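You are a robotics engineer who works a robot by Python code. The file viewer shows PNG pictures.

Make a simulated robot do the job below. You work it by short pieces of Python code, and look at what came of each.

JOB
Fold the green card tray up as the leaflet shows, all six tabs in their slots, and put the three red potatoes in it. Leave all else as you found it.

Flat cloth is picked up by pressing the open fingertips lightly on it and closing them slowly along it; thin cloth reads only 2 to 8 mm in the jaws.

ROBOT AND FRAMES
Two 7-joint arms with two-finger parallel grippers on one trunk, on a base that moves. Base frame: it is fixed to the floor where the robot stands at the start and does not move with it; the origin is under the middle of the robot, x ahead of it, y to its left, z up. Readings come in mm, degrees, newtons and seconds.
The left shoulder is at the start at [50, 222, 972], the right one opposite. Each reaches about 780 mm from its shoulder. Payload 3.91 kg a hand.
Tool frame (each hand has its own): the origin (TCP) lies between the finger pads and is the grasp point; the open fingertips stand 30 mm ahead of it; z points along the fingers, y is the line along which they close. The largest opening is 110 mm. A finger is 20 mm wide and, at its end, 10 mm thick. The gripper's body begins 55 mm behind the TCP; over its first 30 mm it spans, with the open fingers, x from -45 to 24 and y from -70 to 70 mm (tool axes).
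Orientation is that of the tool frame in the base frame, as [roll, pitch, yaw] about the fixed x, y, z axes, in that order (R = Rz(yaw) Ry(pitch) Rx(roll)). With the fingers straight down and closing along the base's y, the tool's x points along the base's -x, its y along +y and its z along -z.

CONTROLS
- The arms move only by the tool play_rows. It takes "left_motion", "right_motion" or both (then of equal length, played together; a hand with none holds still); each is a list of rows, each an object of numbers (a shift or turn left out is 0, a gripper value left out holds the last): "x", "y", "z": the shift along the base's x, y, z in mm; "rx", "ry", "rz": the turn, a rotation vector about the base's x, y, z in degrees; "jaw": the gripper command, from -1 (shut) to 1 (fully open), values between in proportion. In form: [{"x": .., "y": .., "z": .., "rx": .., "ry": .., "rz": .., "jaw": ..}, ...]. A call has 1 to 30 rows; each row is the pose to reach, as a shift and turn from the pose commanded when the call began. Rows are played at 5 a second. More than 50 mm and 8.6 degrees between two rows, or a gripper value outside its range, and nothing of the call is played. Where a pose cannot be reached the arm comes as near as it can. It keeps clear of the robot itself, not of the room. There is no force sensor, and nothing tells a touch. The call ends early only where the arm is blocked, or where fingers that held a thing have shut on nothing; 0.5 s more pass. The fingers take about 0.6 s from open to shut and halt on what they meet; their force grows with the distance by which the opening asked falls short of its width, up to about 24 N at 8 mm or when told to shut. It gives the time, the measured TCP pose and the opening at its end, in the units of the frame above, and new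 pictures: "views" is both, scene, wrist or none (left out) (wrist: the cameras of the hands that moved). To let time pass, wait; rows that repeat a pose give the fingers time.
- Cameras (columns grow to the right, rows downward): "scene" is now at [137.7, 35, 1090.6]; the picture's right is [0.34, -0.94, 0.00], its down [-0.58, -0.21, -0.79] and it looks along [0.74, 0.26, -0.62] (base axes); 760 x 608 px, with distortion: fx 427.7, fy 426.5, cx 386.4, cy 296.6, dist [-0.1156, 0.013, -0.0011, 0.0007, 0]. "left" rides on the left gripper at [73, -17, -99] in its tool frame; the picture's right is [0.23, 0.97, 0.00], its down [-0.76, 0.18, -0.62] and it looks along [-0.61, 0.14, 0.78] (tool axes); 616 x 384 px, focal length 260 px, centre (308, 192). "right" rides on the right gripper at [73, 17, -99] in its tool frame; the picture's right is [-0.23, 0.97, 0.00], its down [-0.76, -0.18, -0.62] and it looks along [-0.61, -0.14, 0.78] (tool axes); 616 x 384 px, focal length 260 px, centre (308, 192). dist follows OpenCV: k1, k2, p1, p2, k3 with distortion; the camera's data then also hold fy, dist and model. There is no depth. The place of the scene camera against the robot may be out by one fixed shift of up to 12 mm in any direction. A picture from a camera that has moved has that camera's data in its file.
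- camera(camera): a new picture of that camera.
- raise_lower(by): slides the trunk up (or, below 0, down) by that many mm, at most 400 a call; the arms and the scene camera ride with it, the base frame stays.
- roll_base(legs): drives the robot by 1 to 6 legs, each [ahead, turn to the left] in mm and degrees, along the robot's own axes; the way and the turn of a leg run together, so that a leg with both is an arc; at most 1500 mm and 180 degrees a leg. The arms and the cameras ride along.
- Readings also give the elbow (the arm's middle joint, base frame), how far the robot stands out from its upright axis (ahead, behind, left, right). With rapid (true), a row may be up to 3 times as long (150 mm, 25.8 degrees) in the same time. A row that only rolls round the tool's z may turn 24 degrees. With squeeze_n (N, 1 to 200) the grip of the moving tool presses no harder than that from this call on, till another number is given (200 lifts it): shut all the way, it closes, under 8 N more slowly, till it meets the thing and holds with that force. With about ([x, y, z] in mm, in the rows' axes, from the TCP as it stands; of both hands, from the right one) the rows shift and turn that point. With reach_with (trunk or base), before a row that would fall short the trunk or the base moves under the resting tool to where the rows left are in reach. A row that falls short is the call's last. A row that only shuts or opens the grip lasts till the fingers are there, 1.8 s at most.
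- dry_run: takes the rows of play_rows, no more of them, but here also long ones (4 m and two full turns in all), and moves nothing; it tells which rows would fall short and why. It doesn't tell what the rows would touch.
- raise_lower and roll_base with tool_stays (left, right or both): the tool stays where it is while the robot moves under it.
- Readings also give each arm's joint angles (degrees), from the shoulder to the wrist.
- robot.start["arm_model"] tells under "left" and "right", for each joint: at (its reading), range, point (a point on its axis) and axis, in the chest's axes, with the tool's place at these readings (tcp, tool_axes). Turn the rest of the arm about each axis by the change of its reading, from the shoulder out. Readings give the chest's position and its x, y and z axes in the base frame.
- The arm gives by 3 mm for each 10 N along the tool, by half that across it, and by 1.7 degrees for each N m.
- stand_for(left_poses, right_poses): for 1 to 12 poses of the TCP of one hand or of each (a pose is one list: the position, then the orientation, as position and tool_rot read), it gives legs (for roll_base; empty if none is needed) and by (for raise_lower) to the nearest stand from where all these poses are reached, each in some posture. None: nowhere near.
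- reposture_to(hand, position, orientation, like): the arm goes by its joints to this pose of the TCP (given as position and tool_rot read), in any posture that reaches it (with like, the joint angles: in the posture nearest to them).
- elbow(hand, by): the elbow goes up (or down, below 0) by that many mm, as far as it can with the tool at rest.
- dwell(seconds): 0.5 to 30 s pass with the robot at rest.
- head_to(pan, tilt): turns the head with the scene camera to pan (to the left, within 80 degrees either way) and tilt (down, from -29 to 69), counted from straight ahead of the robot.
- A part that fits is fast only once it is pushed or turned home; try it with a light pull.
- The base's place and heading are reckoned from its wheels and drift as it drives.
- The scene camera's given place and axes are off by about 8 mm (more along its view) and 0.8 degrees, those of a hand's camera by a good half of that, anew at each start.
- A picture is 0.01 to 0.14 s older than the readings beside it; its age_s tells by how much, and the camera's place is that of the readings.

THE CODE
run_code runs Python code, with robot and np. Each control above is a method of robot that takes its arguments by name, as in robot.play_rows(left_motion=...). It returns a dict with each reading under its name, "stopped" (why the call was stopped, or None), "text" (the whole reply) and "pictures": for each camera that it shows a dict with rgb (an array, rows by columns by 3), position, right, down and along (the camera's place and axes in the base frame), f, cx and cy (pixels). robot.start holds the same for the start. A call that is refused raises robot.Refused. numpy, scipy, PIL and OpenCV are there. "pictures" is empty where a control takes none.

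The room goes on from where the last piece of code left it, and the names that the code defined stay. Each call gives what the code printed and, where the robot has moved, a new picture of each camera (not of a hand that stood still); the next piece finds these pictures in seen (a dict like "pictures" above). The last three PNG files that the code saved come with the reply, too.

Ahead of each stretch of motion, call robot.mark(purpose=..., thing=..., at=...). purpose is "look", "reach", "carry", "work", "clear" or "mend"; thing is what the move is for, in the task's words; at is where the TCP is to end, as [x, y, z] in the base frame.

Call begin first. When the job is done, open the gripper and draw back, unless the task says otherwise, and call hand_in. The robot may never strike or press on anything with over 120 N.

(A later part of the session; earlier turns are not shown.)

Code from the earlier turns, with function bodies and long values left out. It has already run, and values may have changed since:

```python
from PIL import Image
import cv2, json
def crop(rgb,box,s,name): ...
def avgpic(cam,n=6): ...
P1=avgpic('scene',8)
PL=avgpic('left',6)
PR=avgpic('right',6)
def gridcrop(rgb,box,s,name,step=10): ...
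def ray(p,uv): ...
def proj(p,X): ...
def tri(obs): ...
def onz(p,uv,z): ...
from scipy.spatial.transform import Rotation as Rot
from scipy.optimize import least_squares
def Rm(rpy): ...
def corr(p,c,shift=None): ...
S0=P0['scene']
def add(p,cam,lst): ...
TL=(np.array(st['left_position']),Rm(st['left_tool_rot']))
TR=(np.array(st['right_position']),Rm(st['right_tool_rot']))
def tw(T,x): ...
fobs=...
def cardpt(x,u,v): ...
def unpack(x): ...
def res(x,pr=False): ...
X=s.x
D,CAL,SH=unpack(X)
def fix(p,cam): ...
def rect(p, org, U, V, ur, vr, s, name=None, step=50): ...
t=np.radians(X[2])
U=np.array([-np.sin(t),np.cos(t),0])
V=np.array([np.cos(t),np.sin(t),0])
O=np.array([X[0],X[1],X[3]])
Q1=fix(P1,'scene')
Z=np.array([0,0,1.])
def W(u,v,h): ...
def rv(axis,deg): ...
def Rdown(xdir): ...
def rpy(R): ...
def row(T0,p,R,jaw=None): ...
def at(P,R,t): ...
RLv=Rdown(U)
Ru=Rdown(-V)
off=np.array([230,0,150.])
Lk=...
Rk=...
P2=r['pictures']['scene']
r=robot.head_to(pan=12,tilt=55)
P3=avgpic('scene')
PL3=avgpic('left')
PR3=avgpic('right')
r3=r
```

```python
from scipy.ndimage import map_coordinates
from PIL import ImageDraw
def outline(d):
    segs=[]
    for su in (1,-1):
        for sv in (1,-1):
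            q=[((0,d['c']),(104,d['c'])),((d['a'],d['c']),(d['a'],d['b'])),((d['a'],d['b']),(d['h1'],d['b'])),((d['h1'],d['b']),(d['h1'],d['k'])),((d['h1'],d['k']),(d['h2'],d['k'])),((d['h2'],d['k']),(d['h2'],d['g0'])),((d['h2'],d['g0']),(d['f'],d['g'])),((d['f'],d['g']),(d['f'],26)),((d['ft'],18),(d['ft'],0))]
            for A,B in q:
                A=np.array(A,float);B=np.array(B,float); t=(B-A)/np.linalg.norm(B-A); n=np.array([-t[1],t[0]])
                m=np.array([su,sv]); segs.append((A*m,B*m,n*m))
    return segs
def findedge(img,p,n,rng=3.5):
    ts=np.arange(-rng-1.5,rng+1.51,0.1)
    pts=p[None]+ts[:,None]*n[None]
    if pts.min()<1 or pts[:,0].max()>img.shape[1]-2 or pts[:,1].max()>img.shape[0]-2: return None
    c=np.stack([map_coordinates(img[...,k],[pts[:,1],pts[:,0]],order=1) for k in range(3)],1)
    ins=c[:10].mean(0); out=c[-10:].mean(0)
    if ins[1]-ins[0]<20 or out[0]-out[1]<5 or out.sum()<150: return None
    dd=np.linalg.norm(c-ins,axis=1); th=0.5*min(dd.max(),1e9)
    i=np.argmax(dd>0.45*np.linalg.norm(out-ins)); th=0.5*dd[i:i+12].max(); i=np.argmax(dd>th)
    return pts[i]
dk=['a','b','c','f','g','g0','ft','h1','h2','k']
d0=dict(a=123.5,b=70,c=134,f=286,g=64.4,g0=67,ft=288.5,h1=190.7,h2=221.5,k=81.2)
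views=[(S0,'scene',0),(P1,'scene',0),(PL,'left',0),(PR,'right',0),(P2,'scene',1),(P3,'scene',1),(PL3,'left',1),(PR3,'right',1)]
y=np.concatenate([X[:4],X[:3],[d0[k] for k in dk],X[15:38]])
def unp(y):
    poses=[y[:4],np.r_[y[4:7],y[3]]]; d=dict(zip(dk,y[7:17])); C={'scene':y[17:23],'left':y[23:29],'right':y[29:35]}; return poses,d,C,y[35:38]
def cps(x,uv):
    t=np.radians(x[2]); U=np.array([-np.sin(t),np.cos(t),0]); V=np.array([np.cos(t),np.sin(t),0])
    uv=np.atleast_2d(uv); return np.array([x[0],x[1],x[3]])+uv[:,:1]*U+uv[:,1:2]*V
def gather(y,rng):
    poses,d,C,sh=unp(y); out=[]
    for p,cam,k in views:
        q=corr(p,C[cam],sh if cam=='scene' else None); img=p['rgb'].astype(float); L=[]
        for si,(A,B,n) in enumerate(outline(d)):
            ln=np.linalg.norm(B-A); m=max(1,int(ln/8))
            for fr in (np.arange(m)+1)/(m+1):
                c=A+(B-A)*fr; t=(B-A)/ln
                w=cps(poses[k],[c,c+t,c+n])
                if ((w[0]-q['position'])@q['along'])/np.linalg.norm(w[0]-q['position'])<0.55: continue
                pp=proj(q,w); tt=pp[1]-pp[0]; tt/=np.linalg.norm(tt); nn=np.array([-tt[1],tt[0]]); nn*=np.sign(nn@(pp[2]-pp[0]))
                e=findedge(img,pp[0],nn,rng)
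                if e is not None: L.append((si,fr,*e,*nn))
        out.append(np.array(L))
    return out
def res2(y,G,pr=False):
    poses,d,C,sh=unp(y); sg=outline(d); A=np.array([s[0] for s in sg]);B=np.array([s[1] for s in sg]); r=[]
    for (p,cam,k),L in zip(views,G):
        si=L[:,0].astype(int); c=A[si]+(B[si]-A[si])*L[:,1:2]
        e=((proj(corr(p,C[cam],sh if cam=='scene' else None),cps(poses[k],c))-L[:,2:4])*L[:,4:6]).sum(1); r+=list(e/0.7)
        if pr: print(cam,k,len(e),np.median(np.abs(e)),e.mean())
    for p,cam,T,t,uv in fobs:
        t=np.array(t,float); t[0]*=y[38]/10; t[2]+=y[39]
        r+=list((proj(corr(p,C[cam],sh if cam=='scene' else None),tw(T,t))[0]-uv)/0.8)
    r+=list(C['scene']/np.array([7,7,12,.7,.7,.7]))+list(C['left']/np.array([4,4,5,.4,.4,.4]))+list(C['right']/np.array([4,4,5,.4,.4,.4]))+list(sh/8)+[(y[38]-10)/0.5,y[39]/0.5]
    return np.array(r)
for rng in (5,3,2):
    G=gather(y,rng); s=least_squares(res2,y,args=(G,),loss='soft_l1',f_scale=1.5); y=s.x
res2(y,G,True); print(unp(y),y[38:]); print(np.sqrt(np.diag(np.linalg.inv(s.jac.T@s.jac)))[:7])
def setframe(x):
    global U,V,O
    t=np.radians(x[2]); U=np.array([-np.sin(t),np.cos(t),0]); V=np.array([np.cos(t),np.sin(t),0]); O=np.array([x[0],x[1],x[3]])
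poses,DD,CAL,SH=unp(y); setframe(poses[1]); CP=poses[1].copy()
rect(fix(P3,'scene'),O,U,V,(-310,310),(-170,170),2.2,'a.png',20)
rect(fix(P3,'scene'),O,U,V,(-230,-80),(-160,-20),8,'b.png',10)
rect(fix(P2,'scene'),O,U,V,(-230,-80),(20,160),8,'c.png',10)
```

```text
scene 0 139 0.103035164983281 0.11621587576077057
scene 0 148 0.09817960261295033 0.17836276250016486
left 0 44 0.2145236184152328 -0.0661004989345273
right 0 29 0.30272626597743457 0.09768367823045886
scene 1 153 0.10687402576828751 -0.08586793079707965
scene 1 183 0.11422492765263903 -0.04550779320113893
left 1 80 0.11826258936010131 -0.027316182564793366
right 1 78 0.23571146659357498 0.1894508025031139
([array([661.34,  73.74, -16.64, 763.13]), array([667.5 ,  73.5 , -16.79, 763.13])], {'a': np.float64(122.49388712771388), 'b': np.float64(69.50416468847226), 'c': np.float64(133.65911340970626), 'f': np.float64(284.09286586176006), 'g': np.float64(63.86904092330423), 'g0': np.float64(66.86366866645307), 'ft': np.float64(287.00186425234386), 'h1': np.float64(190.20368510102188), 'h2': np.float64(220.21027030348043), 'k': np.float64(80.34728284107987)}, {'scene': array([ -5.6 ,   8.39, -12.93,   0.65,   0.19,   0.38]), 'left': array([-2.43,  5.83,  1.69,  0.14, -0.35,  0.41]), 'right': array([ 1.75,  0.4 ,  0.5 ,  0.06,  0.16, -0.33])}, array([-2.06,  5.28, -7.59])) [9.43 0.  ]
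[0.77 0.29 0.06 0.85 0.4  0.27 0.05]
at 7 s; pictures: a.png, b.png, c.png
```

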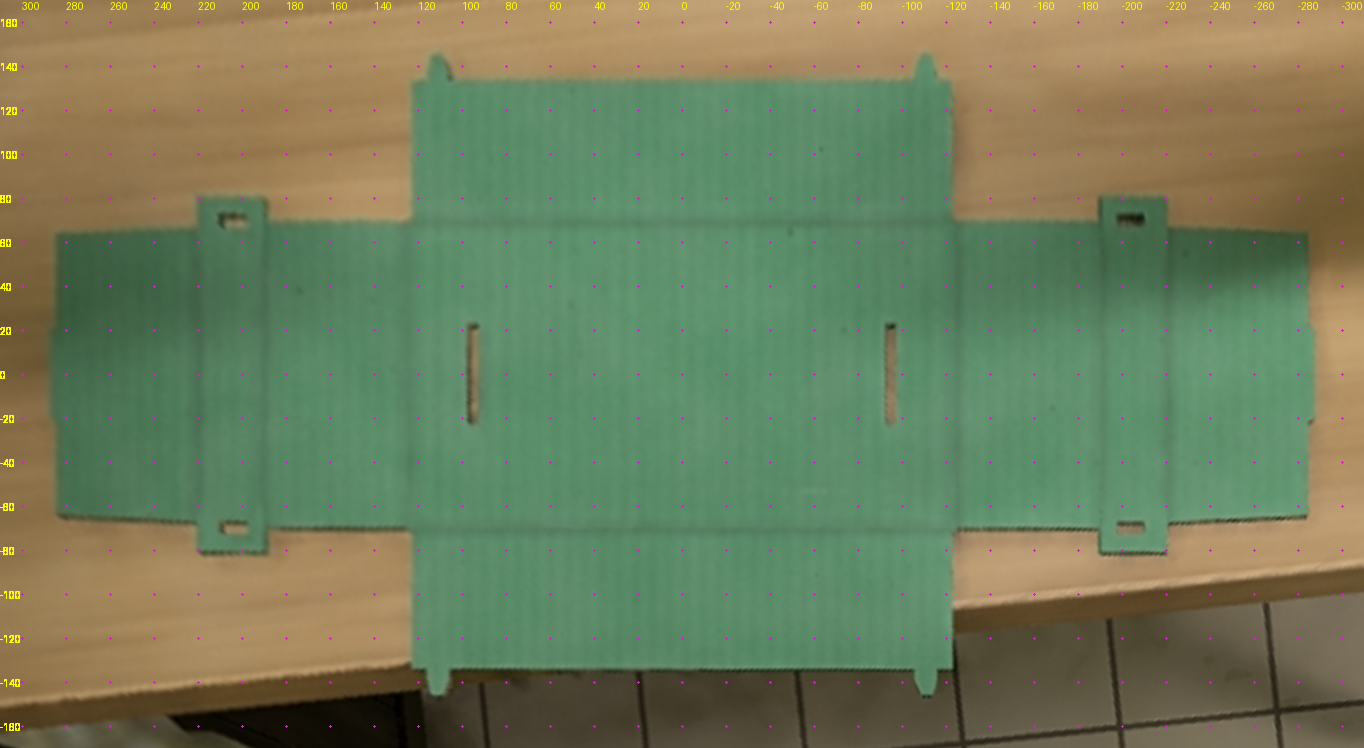

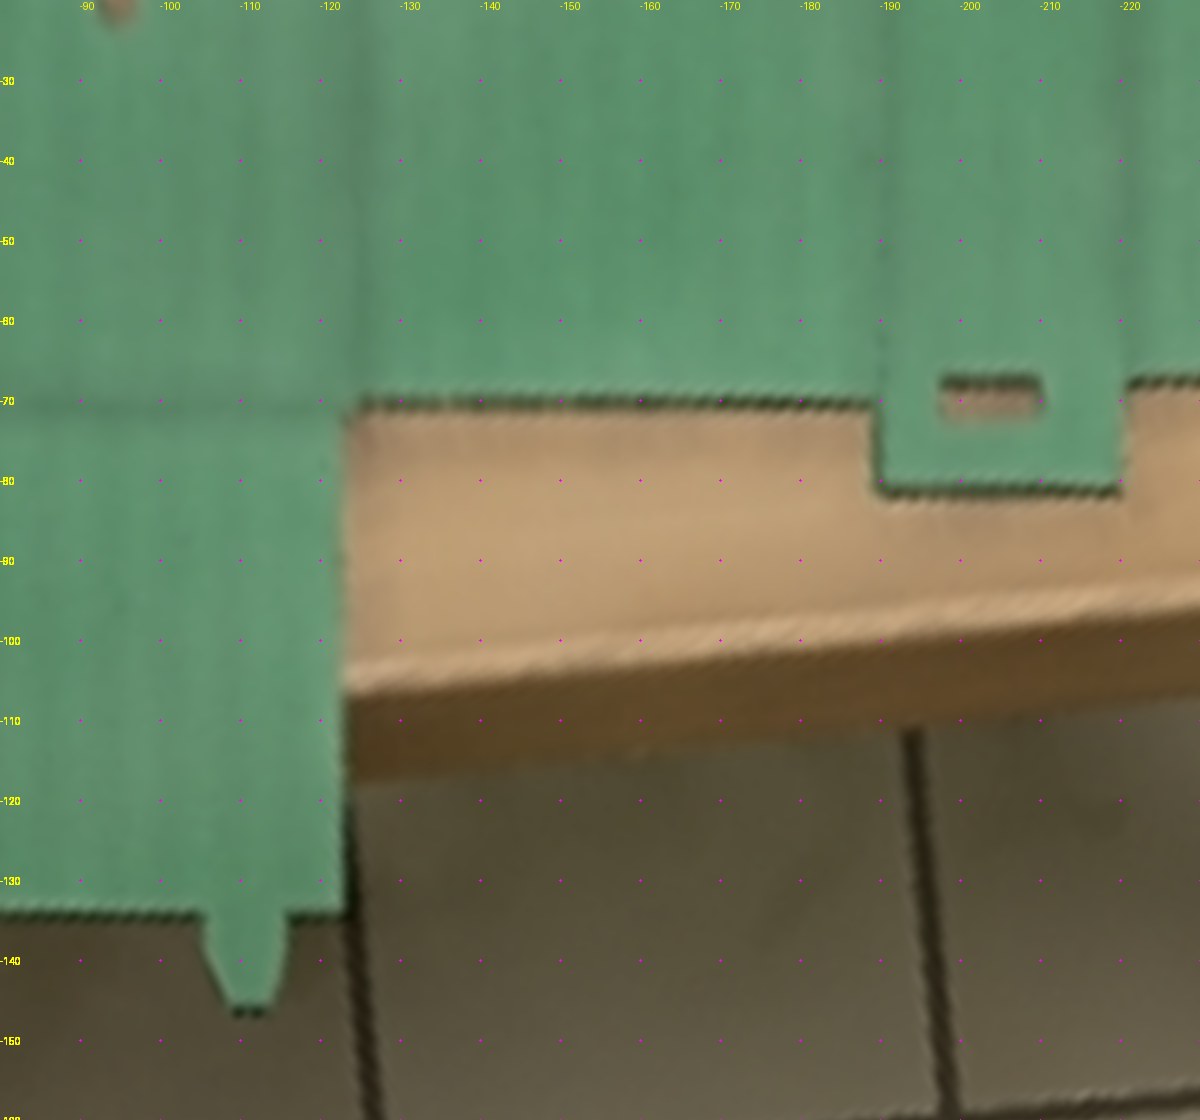

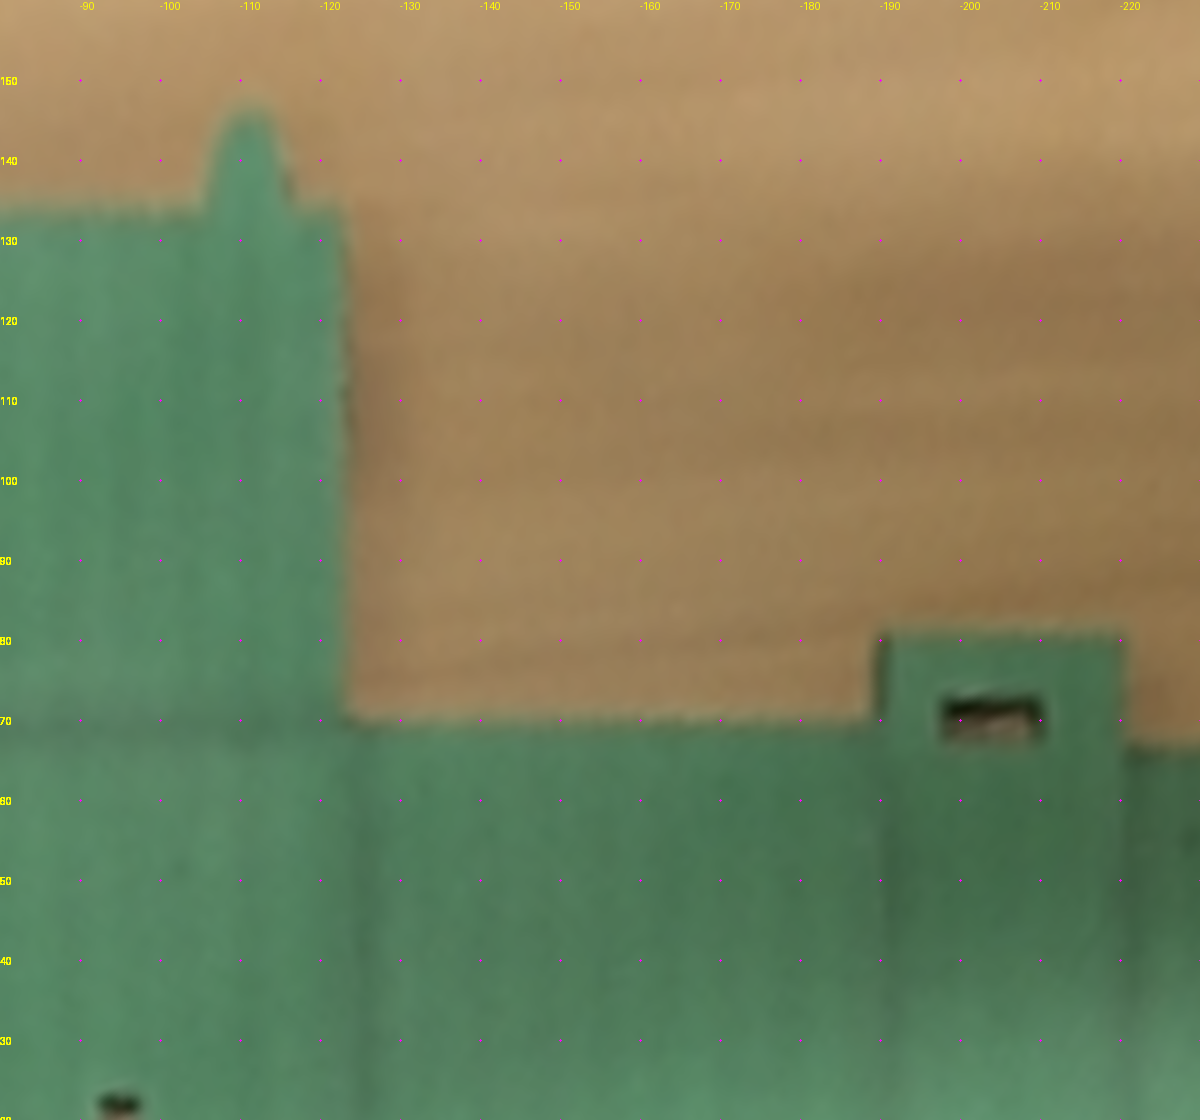

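```python
from scipy.spatial.transform import Slerp
from scipy.interpolate import PchipInterpolator
CMD={}; JAW={'left':110.,'right':110.}; LAST=r3
def meas(h,r=None):
    r=r or LAST; return np.array(r[h+'_position'],float),Rm(r[h+'_tool_rot'])
def sync(r):
    for h in ('left','right'): CMD[h]=meas(h,r)
sync(r3)
def loc(P): d=np.array(P)-O; return np.array([d@U,d@V,d@Z])
def spline(h,wps,n,ease=True):
    # wps: list of (frac,pos,R,jaw) ; start = commanded pose
    p0,R0=CMD[h]; ts=[0]+[w[0] for w in wps]
    vals=[np.r_[p0,0,0,0,JAW[h]]]+[np.r_[w[1],Rot.from_matrix(w[2]@R0.T).as_rotvec(),w[3]] for w in wps]
    if ease: ts=[-1]+ts+[2]; vals=[vals[0]]+vals+[vals[-1]]
    f=PchipInterpolator(ts,np.array(vals)); out=[]
    for i in range(1,n+1):
        v=f(i/n); out.append((v[:3],Rot.from_rotvec(v[3:6]).as_matrix()@R0,v[6]))
    return out
def play(left=None,right=None,dry=False,quiet=False,**kw):
    global LAST
    a={}
    for h,L in (('left',left),('right',right)):
        if L is not None: a[h+'_motion']=[row(CMD[h],p,R,j) for p,R,j in L]
    if dry:
        print(robot.dry_run(**a)['text']); return
    r=robot.play_rows(**a,**kw); LAST=r
    if r['stopped']: print('STOPPED',r['stopped'],r['text'])
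    for h,L in (('left',left),('right',right)):
        if L is not None:
            CMD[h]=(np.array(L[-1][0]),L[-1][1]) if not r['stopped'] else meas(h,r); JAW[h]=L[-1][2]
    if not quiet: report()
    return r
def report():
    for h in ('left','right'):
        p,R=meas(h); e=p-CMD[h][0]; w=np.degrees(Rot.from_matrix(R@CMD[h][1].T).as_rotvec())
        print(h,'tcp(u,v,h)',loc(p),'err',np.array([e@U,e@V,e[2]]),'rot',np.array([w@U,w@V,w[2]]),'w',LAST[h+'_width'],'q',LAST[h+'_joint angles'],'elb',LAST[h+'_elbow'])
    print('t',LAST['time'],'chest',LAST['chest position'])
RLv=Rdown(U); Ru=Rdown(-V)
TH=2.8
def side_pose(sv,th,beta,u,lean,w,s=12,dr=0):
    # sv=-1 near wall, +1 far wall; pad of the outer finger pushes on the wall's outer side
    t=np.radians(th); rad=sv*V*np.cos(t)+Z*np.sin(t); out=sv*V*np.sin(t)-Z*np.cos(t)
    H=W(u,sv*70,-TH/2)
    R=rv(U,sv*(90-beta))@rv(V,-lean)@Rdown(U); zt=rv(U,sv*(90-beta))@(-Z)
    P=H+rad*(63.7+dr)+out*TH/2+zt*s if th<beta else H+rad*(63.7+dr-s)+out*TH/2
    p,R=at(P,R,(0,sv*w/2,30)); return p,R,w
pl,Rl,_=side_pose(-1,0,70,72,10,80,12,dr=8)
pr_,Rr=at(W(-50,0,-4),Ru,(0,0,30))
Lp=spline('left',[(0.75,pl+Z*45-V*8,Rl,80),(1,pl,Rl,80)],26)
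Rp=spline('right',[(0.6,pr_+Z*45,Rr,110),(0.85,pr_+Z*7,Rr,110),(1,pr_,Rr,110)],26)
play(Lp,Rp,dry=True)
def steps(h,L):
    P=[CMD[h]]+[(a,b) for a,b,c in L]
    return max(np.linalg.norm(P[i+1][0]-P[i][0]) for i in range(len(L))),max(np.degrees(Rot.from_matrix(P[i+1][1]@P[i][1].T).magnitude()) for i in range(len(L)))
print(steps('left',Lp),steps('right',Rp))
for a,b in zip(Lp[::3],Rp[::3]): print(loc(a[0]),loc(b[0]))
```

```text
every row is in reach
(np.float64(21.64120466903394), np.float64(8.46567259904125)) (np.float64(25.443425337421232), np.float64(1.6196789374610638))
[232.73 -37.57 316.41] [-228.19    4.79  282.12]
[217.19 -45.9  296.67] [-200.83    4.05  255.23]
[188.73 -61.09 259.4 ] [-153.98    2.79  207.36]
[153.95 -79.51 211.69] [-103.03    1.42  151.55]
[119.46 -97.56 160.63] [-63.36   0.36 100.8 ]
[  91.86 -111.61  113.33] [-50.     0.    67.91]
[  77.78 -118.04   76.89] [-50.     0.    46.91]
[  76.68 -115.31   49.45] [-50.     0.    33.27]
[  77.14 -110.6    29.13] [-50.     0.    26.64]
at 7 s; pictures: scene
```

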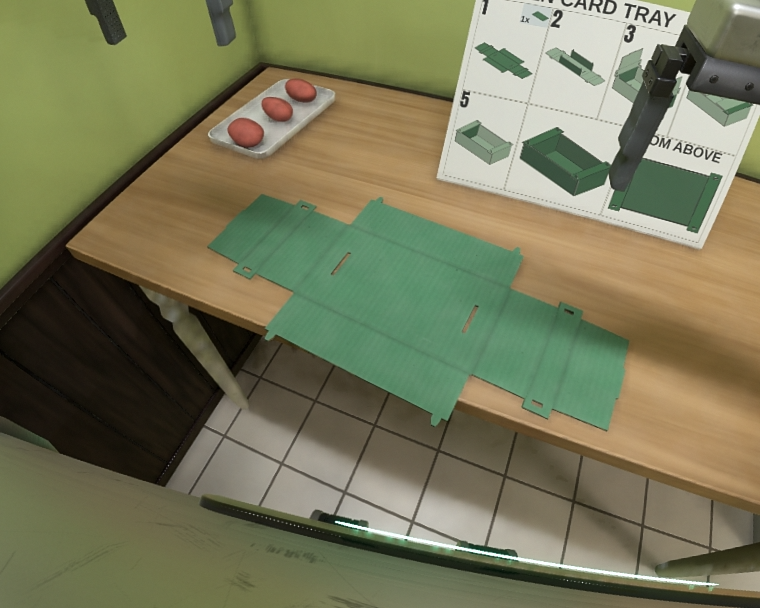

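```python
robot.mark(purpose="reach",thing="green card tray: floor and near long side",at=[float(v) for v in pl])
r=play(Lp,Rp)
```

```text
left tcp(u,v,h) [  76.37 -111.41   27.37] err [-0.84 -1.3  -0.  ] rot [ 0.09 -0.1   0.03] w 80.6 q [64.6, 63.2, -97.2, 127.6, 50.7, -54.3, -34.5] elb [419.9, 480.2, 1052.0]
right tcp(u,v,h) [-50.26   0.65  29.97] err [-0.26  0.65  3.97] rot [-0.    0.1  -0.01] w 109.6 q [74.3, 8.3, -96.2, 82.3, -104.4, 79.8, -87.0] elb [564.9, -240.8, 1037.0]
t 12.6 chest [231.3, 1.5, 1121.6]
at 13 s; pictures: scene, right, left
```

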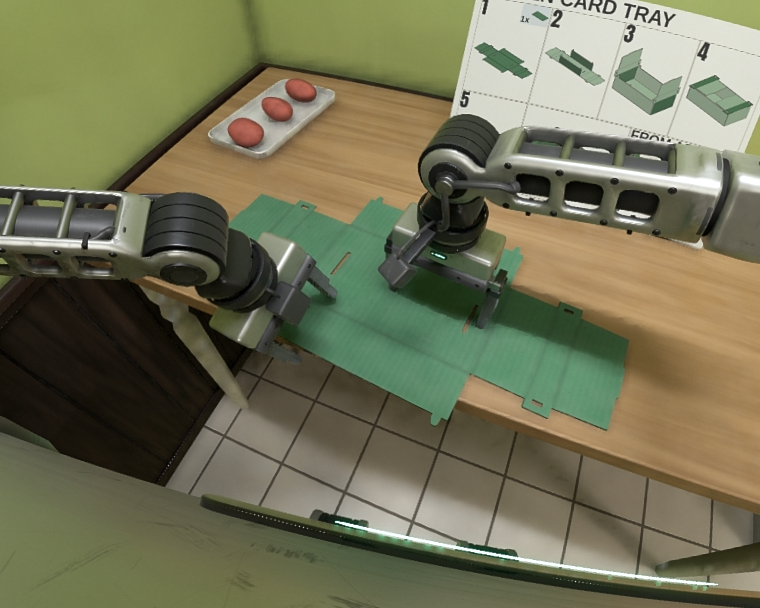

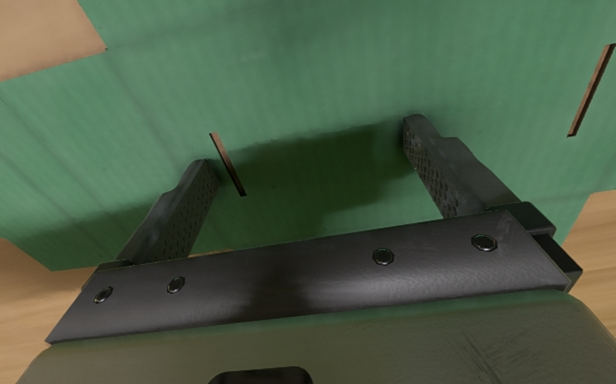

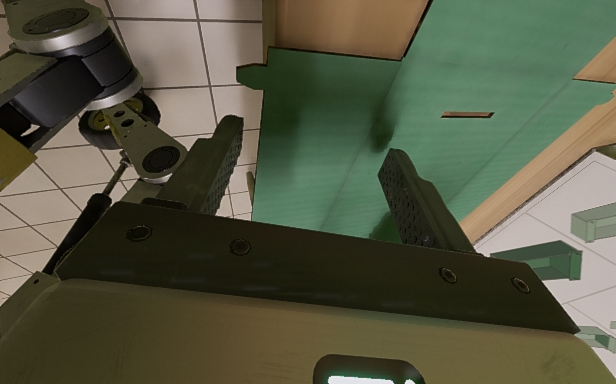

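```python
ANG=dict(near=0,far=0,L1=0,L2=0,L3=0,R1=0,R2=0,R3=0)
GE=dict(b=70.,a=124.4,h1=190.2,h2=220.2,hz=0.5)   # hz: hinge depth as a share of the thickness
def panel_map(name,A,x=None):
    x=CP if x is None else x
    t=np.radians(x[2]); U_=np.array([-np.sin(t),np.cos(t),0]); V_=np.array([np.cos(t),np.sin(t),0]); O_=np.array([x[0],x[1],x[3]]); hz=GE['hz']*TH
    def f(pts,d=0):  # flat (u,v), depth d below the top face
        pts=np.atleast_2d(np.array(pts,float)); u=pts[:,0].copy(); v=pts[:,1].copy(); h=np.full(len(u),hz-d)
        def fold(c,h,c0,ang,s):
            a=np.radians(ang); rr=s*c-c0; return s*(c0+rr*np.cos(a)-h*np.sin(a)), rr*np.sin(a)+h*np.cos(a)
        if name in('near','far'): v,h=fold(v,h,GE['b'],A[name],-1 if name=='near' else 1)
        elif name!='base':
            s=1 if name[0]=='L' else -1
            for k in range(int(name[1]),0,-1): u,h=fold(u,h,[GE['a'],GE['h1'],GE['h2']][k-1],A[name[0]+str(k)],s)
        return O_+u[:,None]*U_+v[:,None]*V_+(h-hz)[:,None]*Z
    return f
def polys():
    P={'base':[]}
    for s,n in((-1,'near'),(1,'far')):
        h=[(122.5,70),(122.5,133.7),(116,133.7),(116,138),(114,146),(108.5,146),(105.5,138),(105.5,133.7)]
        P[n]=[np.array(h+[(-a,b) for a,b in h[::-1]])*[1,s]]
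    for s,n in((1,'L'),(-1,'R')):
        m=np.array([s,1])
        P['base'].append(np.array([(92.3,23),(97.3,23),(97.3,-23),(92.3,-23),(92.3,23)])*m)
        P[n+'1']=[np.array([(124.4,q*69.6),(190.2,q*69.6)])*m for q in(1,-1)]
        P[n+'2']=[np.array([(190.2,q*69.6),(190.2,q*80.4),(220.2,q*80.4),(220.2,q*66.9)])*m for q in(1,-1)]+[np.array([(197.5,q*66.5),(210.3,q*66.5),(210.3,q*73),(197.5,q*73),(197.5,q*66.5)])*m for q in(1,-1)]
        P[n+'3']=[np.array([(220.2,66.9),(284.1,63.9),(284.1,21),(287,21),(287,-21),(284.1,-21),(284.1,-63.9),(220.2,-66.9)])*m]
    return P
def overlay(p,cam,name,A=None,box=None,s=2,x=None,both=True):
    A=A or ANG; q=fix(p,cam); H,Wd=p['rgb'].shape[:2]; box=box or (0,0,Wd,H)
    im=Image.fromarray(p['rgb']).crop(box); im=im.resize((int(im.width*s),int(im.height*s)),Image.BICUBIC); d=ImageDraw.Draw(im)
    for n,ps in polys().items():
        f=panel_map(n,A,x)
        for pl_ in ps:
            for dep,col in((0,(255,255,0)),(TH,(255,0,255)))[:2 if both else 1]:
                for i in range(len(pl_)-1):
                    m=max(2,int(np.linalg.norm(pl_[i+1]-pl_[i])/2.5)); w=f(np.linspace(pl_[i],pl_[i+1],m),dep)
                    dd=w-q['position']; ok=(dd@q['along'])/np.linalg.norm(dd,axis=1)>0.5
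                    if ok.any():
                        for a,b in proj(q,w[ok]): d.point(((a-box[0]+.5)*s,(b-box[1]+.5)*s),fill=col)
    im.save(name)
PL4=avgpic('left');PR4=avgpic('right');P4=avgpic('scene'); r4=LAST
overlay(PL4,'left','a.png',box=(200,0,616,260),s=3.4); overlay(PR4,'right','b.png',s=2.2)
```

```text
at 13 s; pictures: a.png, b.png
```

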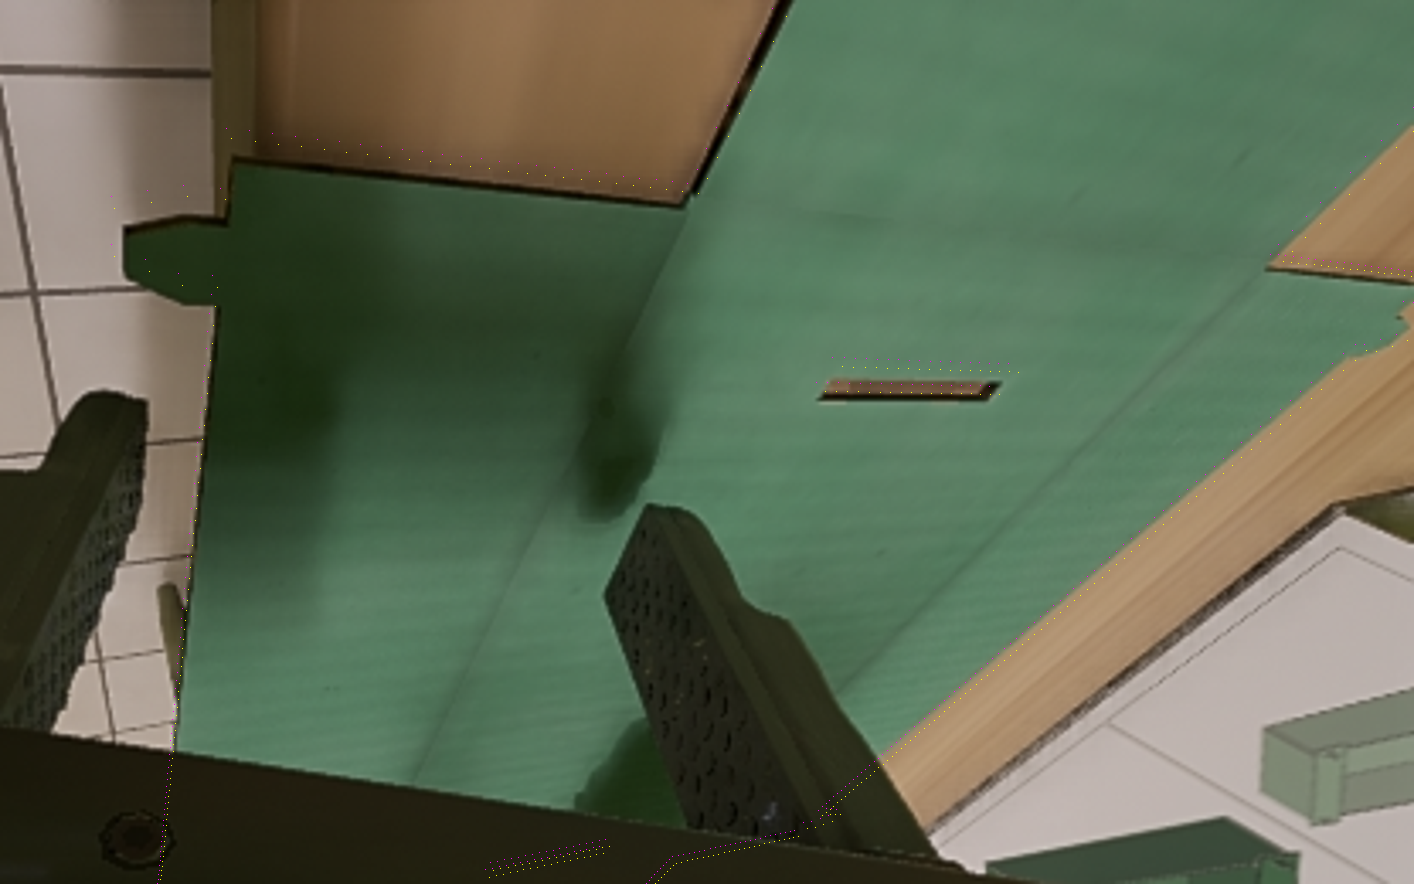

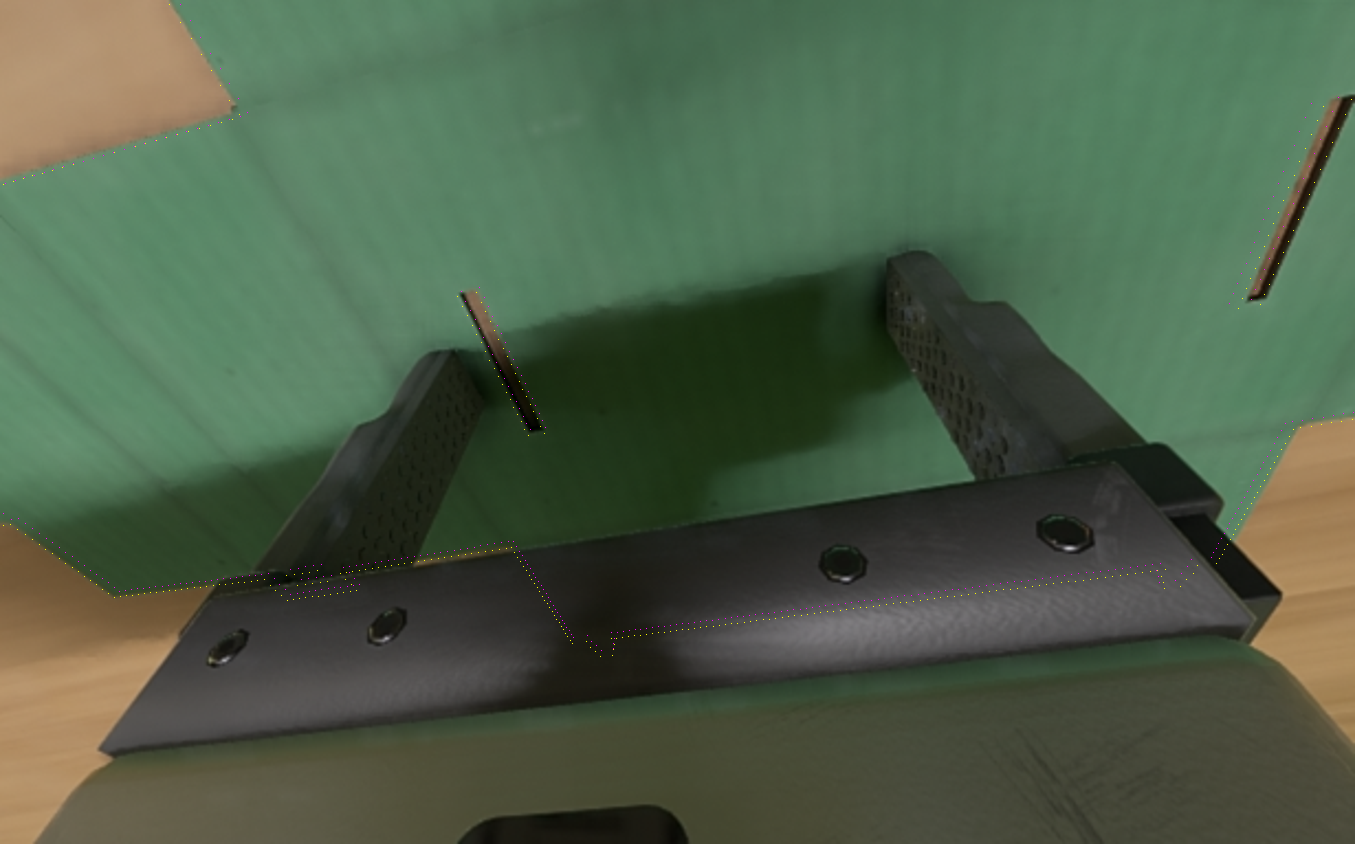

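```python
ths=[0,2,6,12,20,30,41,53,65,77,88,96,101,103]
Lp=[side_pose(-1,0,70,72,10,80,12,dr=4)]+[side_pose(-1,t,70+20*min(t,90)/90,72,10,80,12-2*min(t,40)/40) for t in ths]
robot.mark(purpose="work",thing="fold the near long side of the green card tray up",at=[float(v) for v in Lp[-1][0]])
r=play(Lp)
PL5=avgpic('left');PR5=avgpic('right');P5=avgpic('scene')
ANG['near']=103
overlay(PL5,'left','a.png',box=(100,0,616,260),s=2.7); overlay(P5,'scene','b.png',box=(220,200,560,440),s=4)
```

```text
left tcp(u,v,h) [ 76.08 -21.7   81.17] err [-1.13 -2.42  0.38] rot [-0.1  -0.1   0.11] w 78.8 q [78.7, 43.1, -92.0, 99.1, 88.3, -75.4, -51.7] elb [507.5, 412.1, 1075.0]
right tcp(u,v,h) [-49.8    1.45  31.07] err [0.2  1.45 5.07] rot [-0.2   0.1  -0.41] w 110.1 q [74.4, 8.2, -96.2, 82.1, -104.5, 79.8, -86.8] elb [564.9, -240.8, 1037.0]
t 15.8 chest [231.5, 1.7, 1121.8]
at 16 s; pictures: scene, left, a.png, b.png
```

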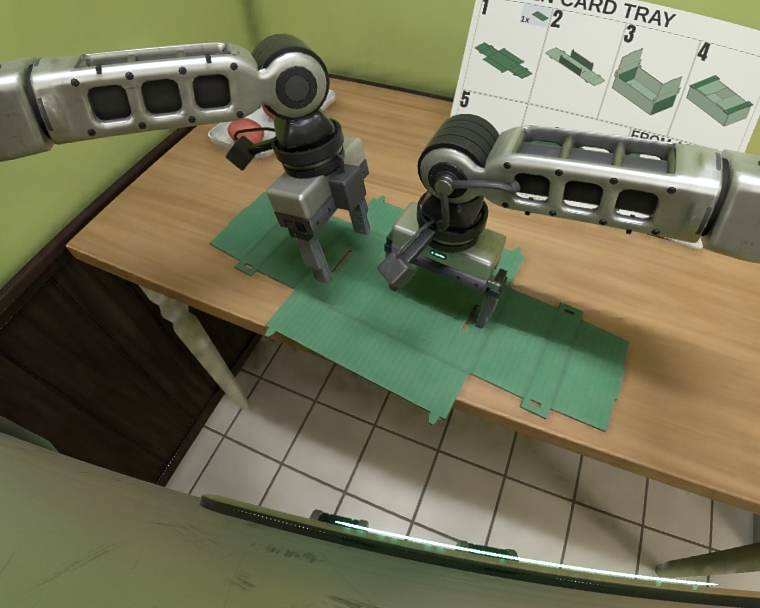

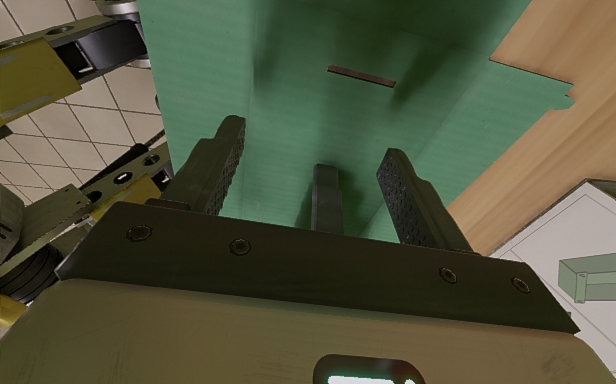

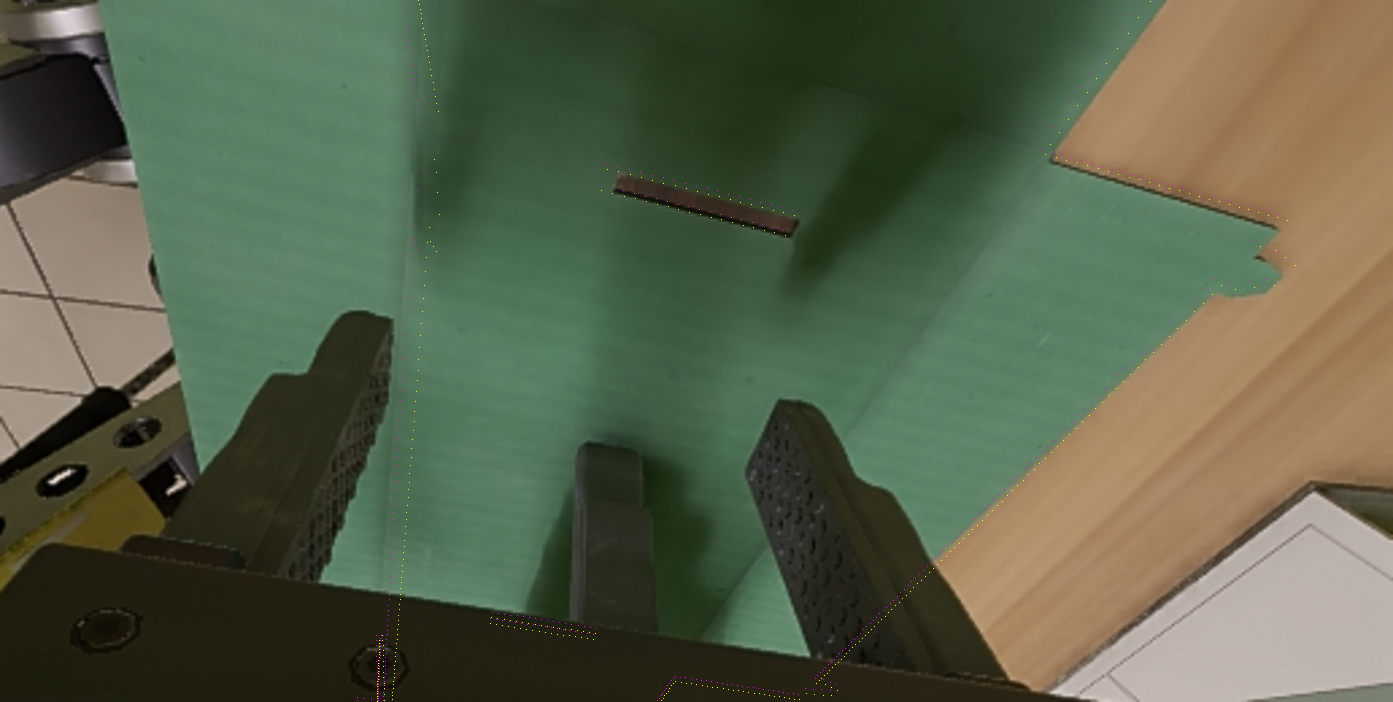

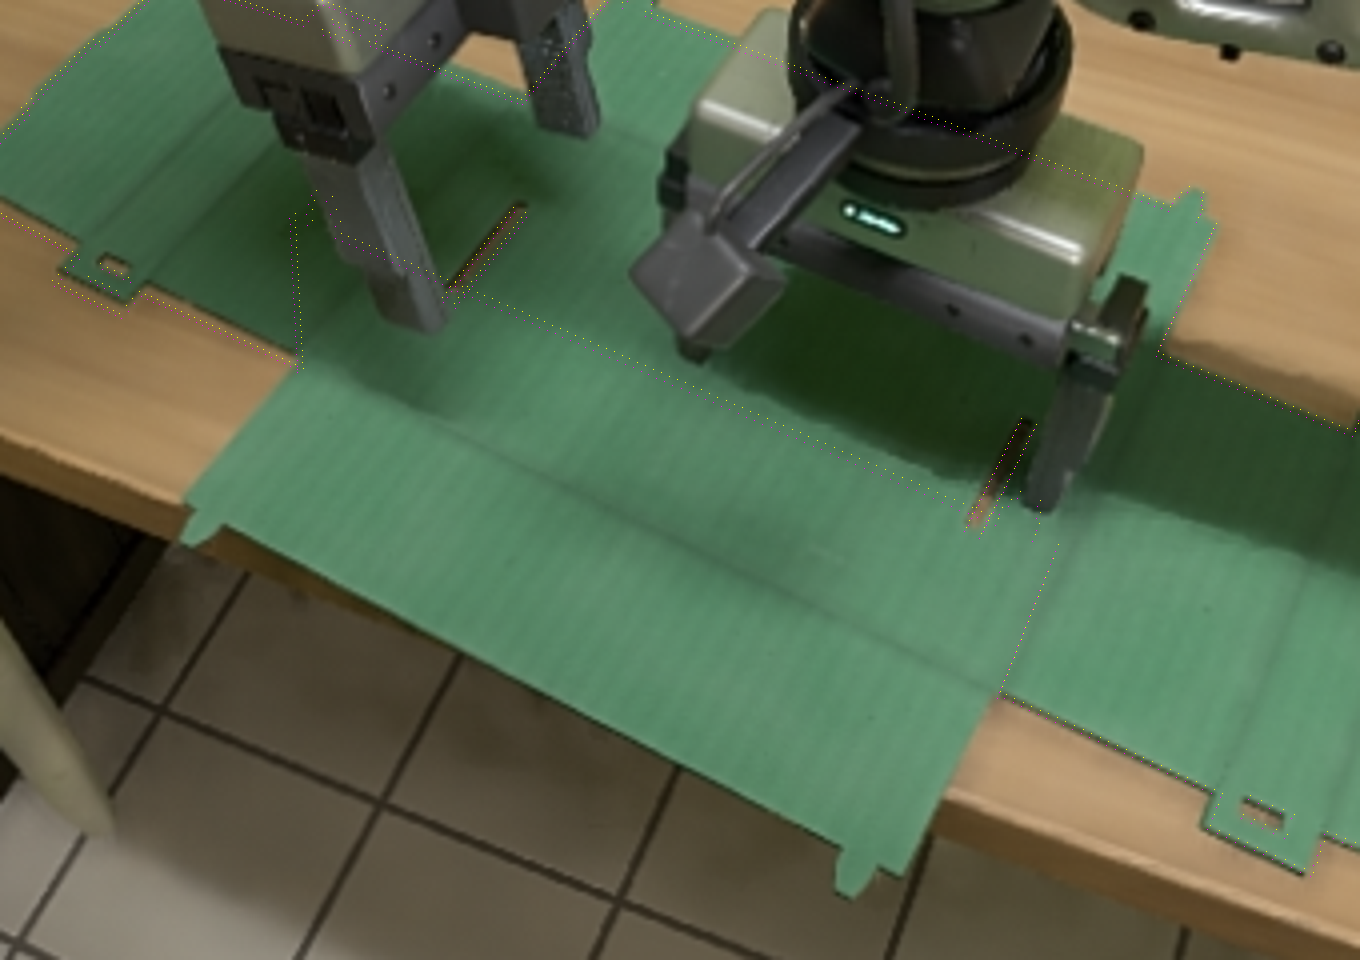

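```python
def findedge2(img,p,n,rng=3.5):
    ts=np.arange(-rng-1.5,rng+1.51,0.1)
    pts=p[None]+ts[:,None]*n[None]
    if pts.min()<1 or pts[:,0].max()>img.shape[1]-2 or pts[:,1].max()>img.shape[0]-2: return None
    c=np.stack([map_coordinates(img[...,k],[pts[:,1],pts[:,0]],order=1) for k in range(3)],1)
    gr=lambda c:(c[1]-c[0])/(c[1]+c[0]+1)
    a,b=c[:10].mean(0),c[-10:].mean(0)
    if gr(b)>gr(a): c=c[::-1];pts=pts[::-1];a,b=b,a
    if gr(a)<0.13 or gr(b)>-0.02 or a[1]<45: return None
    dd=np.linalg.norm(c-a,axis=1)
    i=np.argmax(dd>0.45*np.linalg.norm(b-a)); th=0.5*dd[i:i+12].max(); i=np.argmax(dd>th)
    return pts[i]
def samples():
    S={}
    for n,ps in polys().items():
        L=[]
        for k,pl_ in enumerate(ps):
            if n=='base' or (n[1]=='2' and k>1): continue
            for i in range(len(pl_)-1):
                ln=np.linalg.norm(pl_[i+1]-pl_[i]); m=max(1,int(ln/5))
                for fr in (np.arange(m)+1)/(m+1): L.append(np.r_[pl_[i]+(pl_[i+1]-pl_[i])*fr,(pl_[i+1]-pl_[i])/ln])
        if L: S[n]=np.array(L)
    return S
SMP=samples()
def fit(views,free=(),use=None,rngs=(5,3,2),x0=None,A0=None,pose=True):
    x0=CP if x0 is None else x0; A0=dict(A0 or ANG)
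    z=np.r_[x0[:3],[A0[k] for k in free]].astype(float); z0=z.copy()
    def un(z): A=dict(A0); A.update(zip(free,z[3:])); return np.r_[z[:3],x0[3]],A
    qs=[fix(p,c) for p,c in views]; ims=[p['rgb'].astype(float) for p,c in views]
    for rng in rngs:
        x,A=un(z); G=[]
        for q,img in zip(qs,ims):
            for n,S in SMP.items():
                if use and n not in use: continue
                f=panel_map(n,A,x); w0=f(S[:,:2]); w1=f(S[:,:2]+S[:,2:]); nrm=f(S[:1,:2])[0]-f(S[:1,:2],1)[0]
                dep=0 if nrm@(q['position']-w0[0])>0 else TH
                w0=f(S[:,:2],dep); w1=f(S[:,:2]+S[:,2:],dep)
                a=proj(q,w0);b=proj(q,w1); L=[]
                for i in range(len(S)):
                    dd=w0[i]-q['position']
                    if dd@q['along']/np.linalg.norm(dd)<0.55: continue
                    t=b[i]-a[i]; t/=np.linalg.norm(t); nn=np.array([-t[1],t[0]]); e=findedge2(img,a[i],nn,rng)
                    if e is not None: L.append(np.r_[S[i,:2],e,nn])
                if L: G.append((q,n,dep,np.array(L)))
        def rs(z):
            x,A=un(z); r=[((proj(q,panel_map(n,A,x)(L[:,:2],dep))-L[:,2:4])*L[:,4:6]).sum(1)/0.4 for q,n,dep,L in G]
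            return np.r_[np.concatenate(r),(z-z0)/np.r_[[30,30,20] if pose else [.001]*3,[60]*len(free)]]
        s=least_squares(rs,z,loss='cauchy',f_scale=1.5 if rng<3 else 4); z=s.x
    x,A=un(z); sd=np.sqrt(np.diag(np.linalg.pinv(s.jac.T@s.jac)))
    print('pose',x,'d(u,v,yaw)',loc([x[0],x[1],0])[:2],round(x[2]-CP[2],2),{k:round(float(A[k]),1) for k in free},'sd',sd,'n',{n:len(L) for q,n,d,L in G},'med',round(float(np.median(np.abs(s.fun)))*0.4,2))
    return x,A
ANG['near']=0
fit([(P3,'scene')],('near','far'));fit([(P4,'scene')],('near','far'));x5,A5=fit([(P5,'scene')],('near','far'))
fit([(PL4,'left')],(),rngs=(9,5,3,2));fit([(PL5,'left')],('near',),rngs=(12,8,5,3,2),x0=x5,A0=A5);fit([(PR4,'right')]);fit([(PR5,'right')],x0=x5,A0=A5)
gridcrop(PL4['rgb'],(225,30,305,100),14,'a.png'); gridcrop(PL4['rgb'],(380,20,510,130),9,'b.png');gridcrop(PR4['rgb'],(546,30,616,145),9,'c.png')
```

```text
pose [667.64  73.5  -16.81 763.13] d(u,v,yaw) [0.05 0.14] -0.02 {'near': -0.6, 'far': -0.2} sd [0.06 0.06 0.02 0.21 0.12] n {'near': 76, 'far': 77, 'L1': 26, 'L2': 19, 'L3': 49, 'R1': 26, 'R2': 20, 'R3': 49} med 0.11
pose [667.46  73.63 -16.76 763.13] d(u,v,yaw) [ 0.11 -0.07] 0.03 {'near': -0.4, 'far': -0.2} sd [0.08 0.06 0.02 0.26 0.2 ] n {'near': 56, 'far': 44, 'L1': 13, 'L2': 8, 'L3': 28, 'R1': 26, 'R2': 20, 'R3': 49} med 0.11
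pose [669.74  73.54 -17.62 763.13] d(u,v,yaw) [0.68 2.14] -0.83 {'near': -0.1, 'far': -0.1} sd [0.09 0.06 0.02 0.24 0.21] n {'near': 76, 'far': 35, 'L1': 20, 'L2': 10, 'L3': 37, 'R1': 26, 'R2': 20, 'R3': 49} med 0.16
pose [667.14  71.36 -16.63 763.13] d(u,v,yaw) [-2.15  0.27] 0.16 {} sd [0.09 0.05 0.03] n {'near': 31, 'far': 12, 'L1': 4} med 0.19
pose [665.98  74.26 -17.98 763.13] d(u,v,yaw) [ 0.29 -1.68] -1.19 {'near': -5.2} sd [0.11 0.22 0.1  0.22] n {'near': 25, 'far': 40, 'L1': 5} med 0.13
pose [666.46  74.75 -16.56 763.13] d(u,v,yaw) [ 0.9  -1.36] 0.23 {} sd [0.13 0.08 0.05] n {'near': 3, 'far': 10, 'L1': 2, 'R1': 17, 'R3': 17} med 0.15
pose [670.88  73.74 -17.95 763.13] d(u,v,yaw) [1.2  3.17] -1.16 {} sd [0.15 0.11 0.05] n {'near': 3, 'far': 9, 'R1': 12, 'R3': 17} med 0.2
at 16 s; pictures: a.png, b.png, c.png
```

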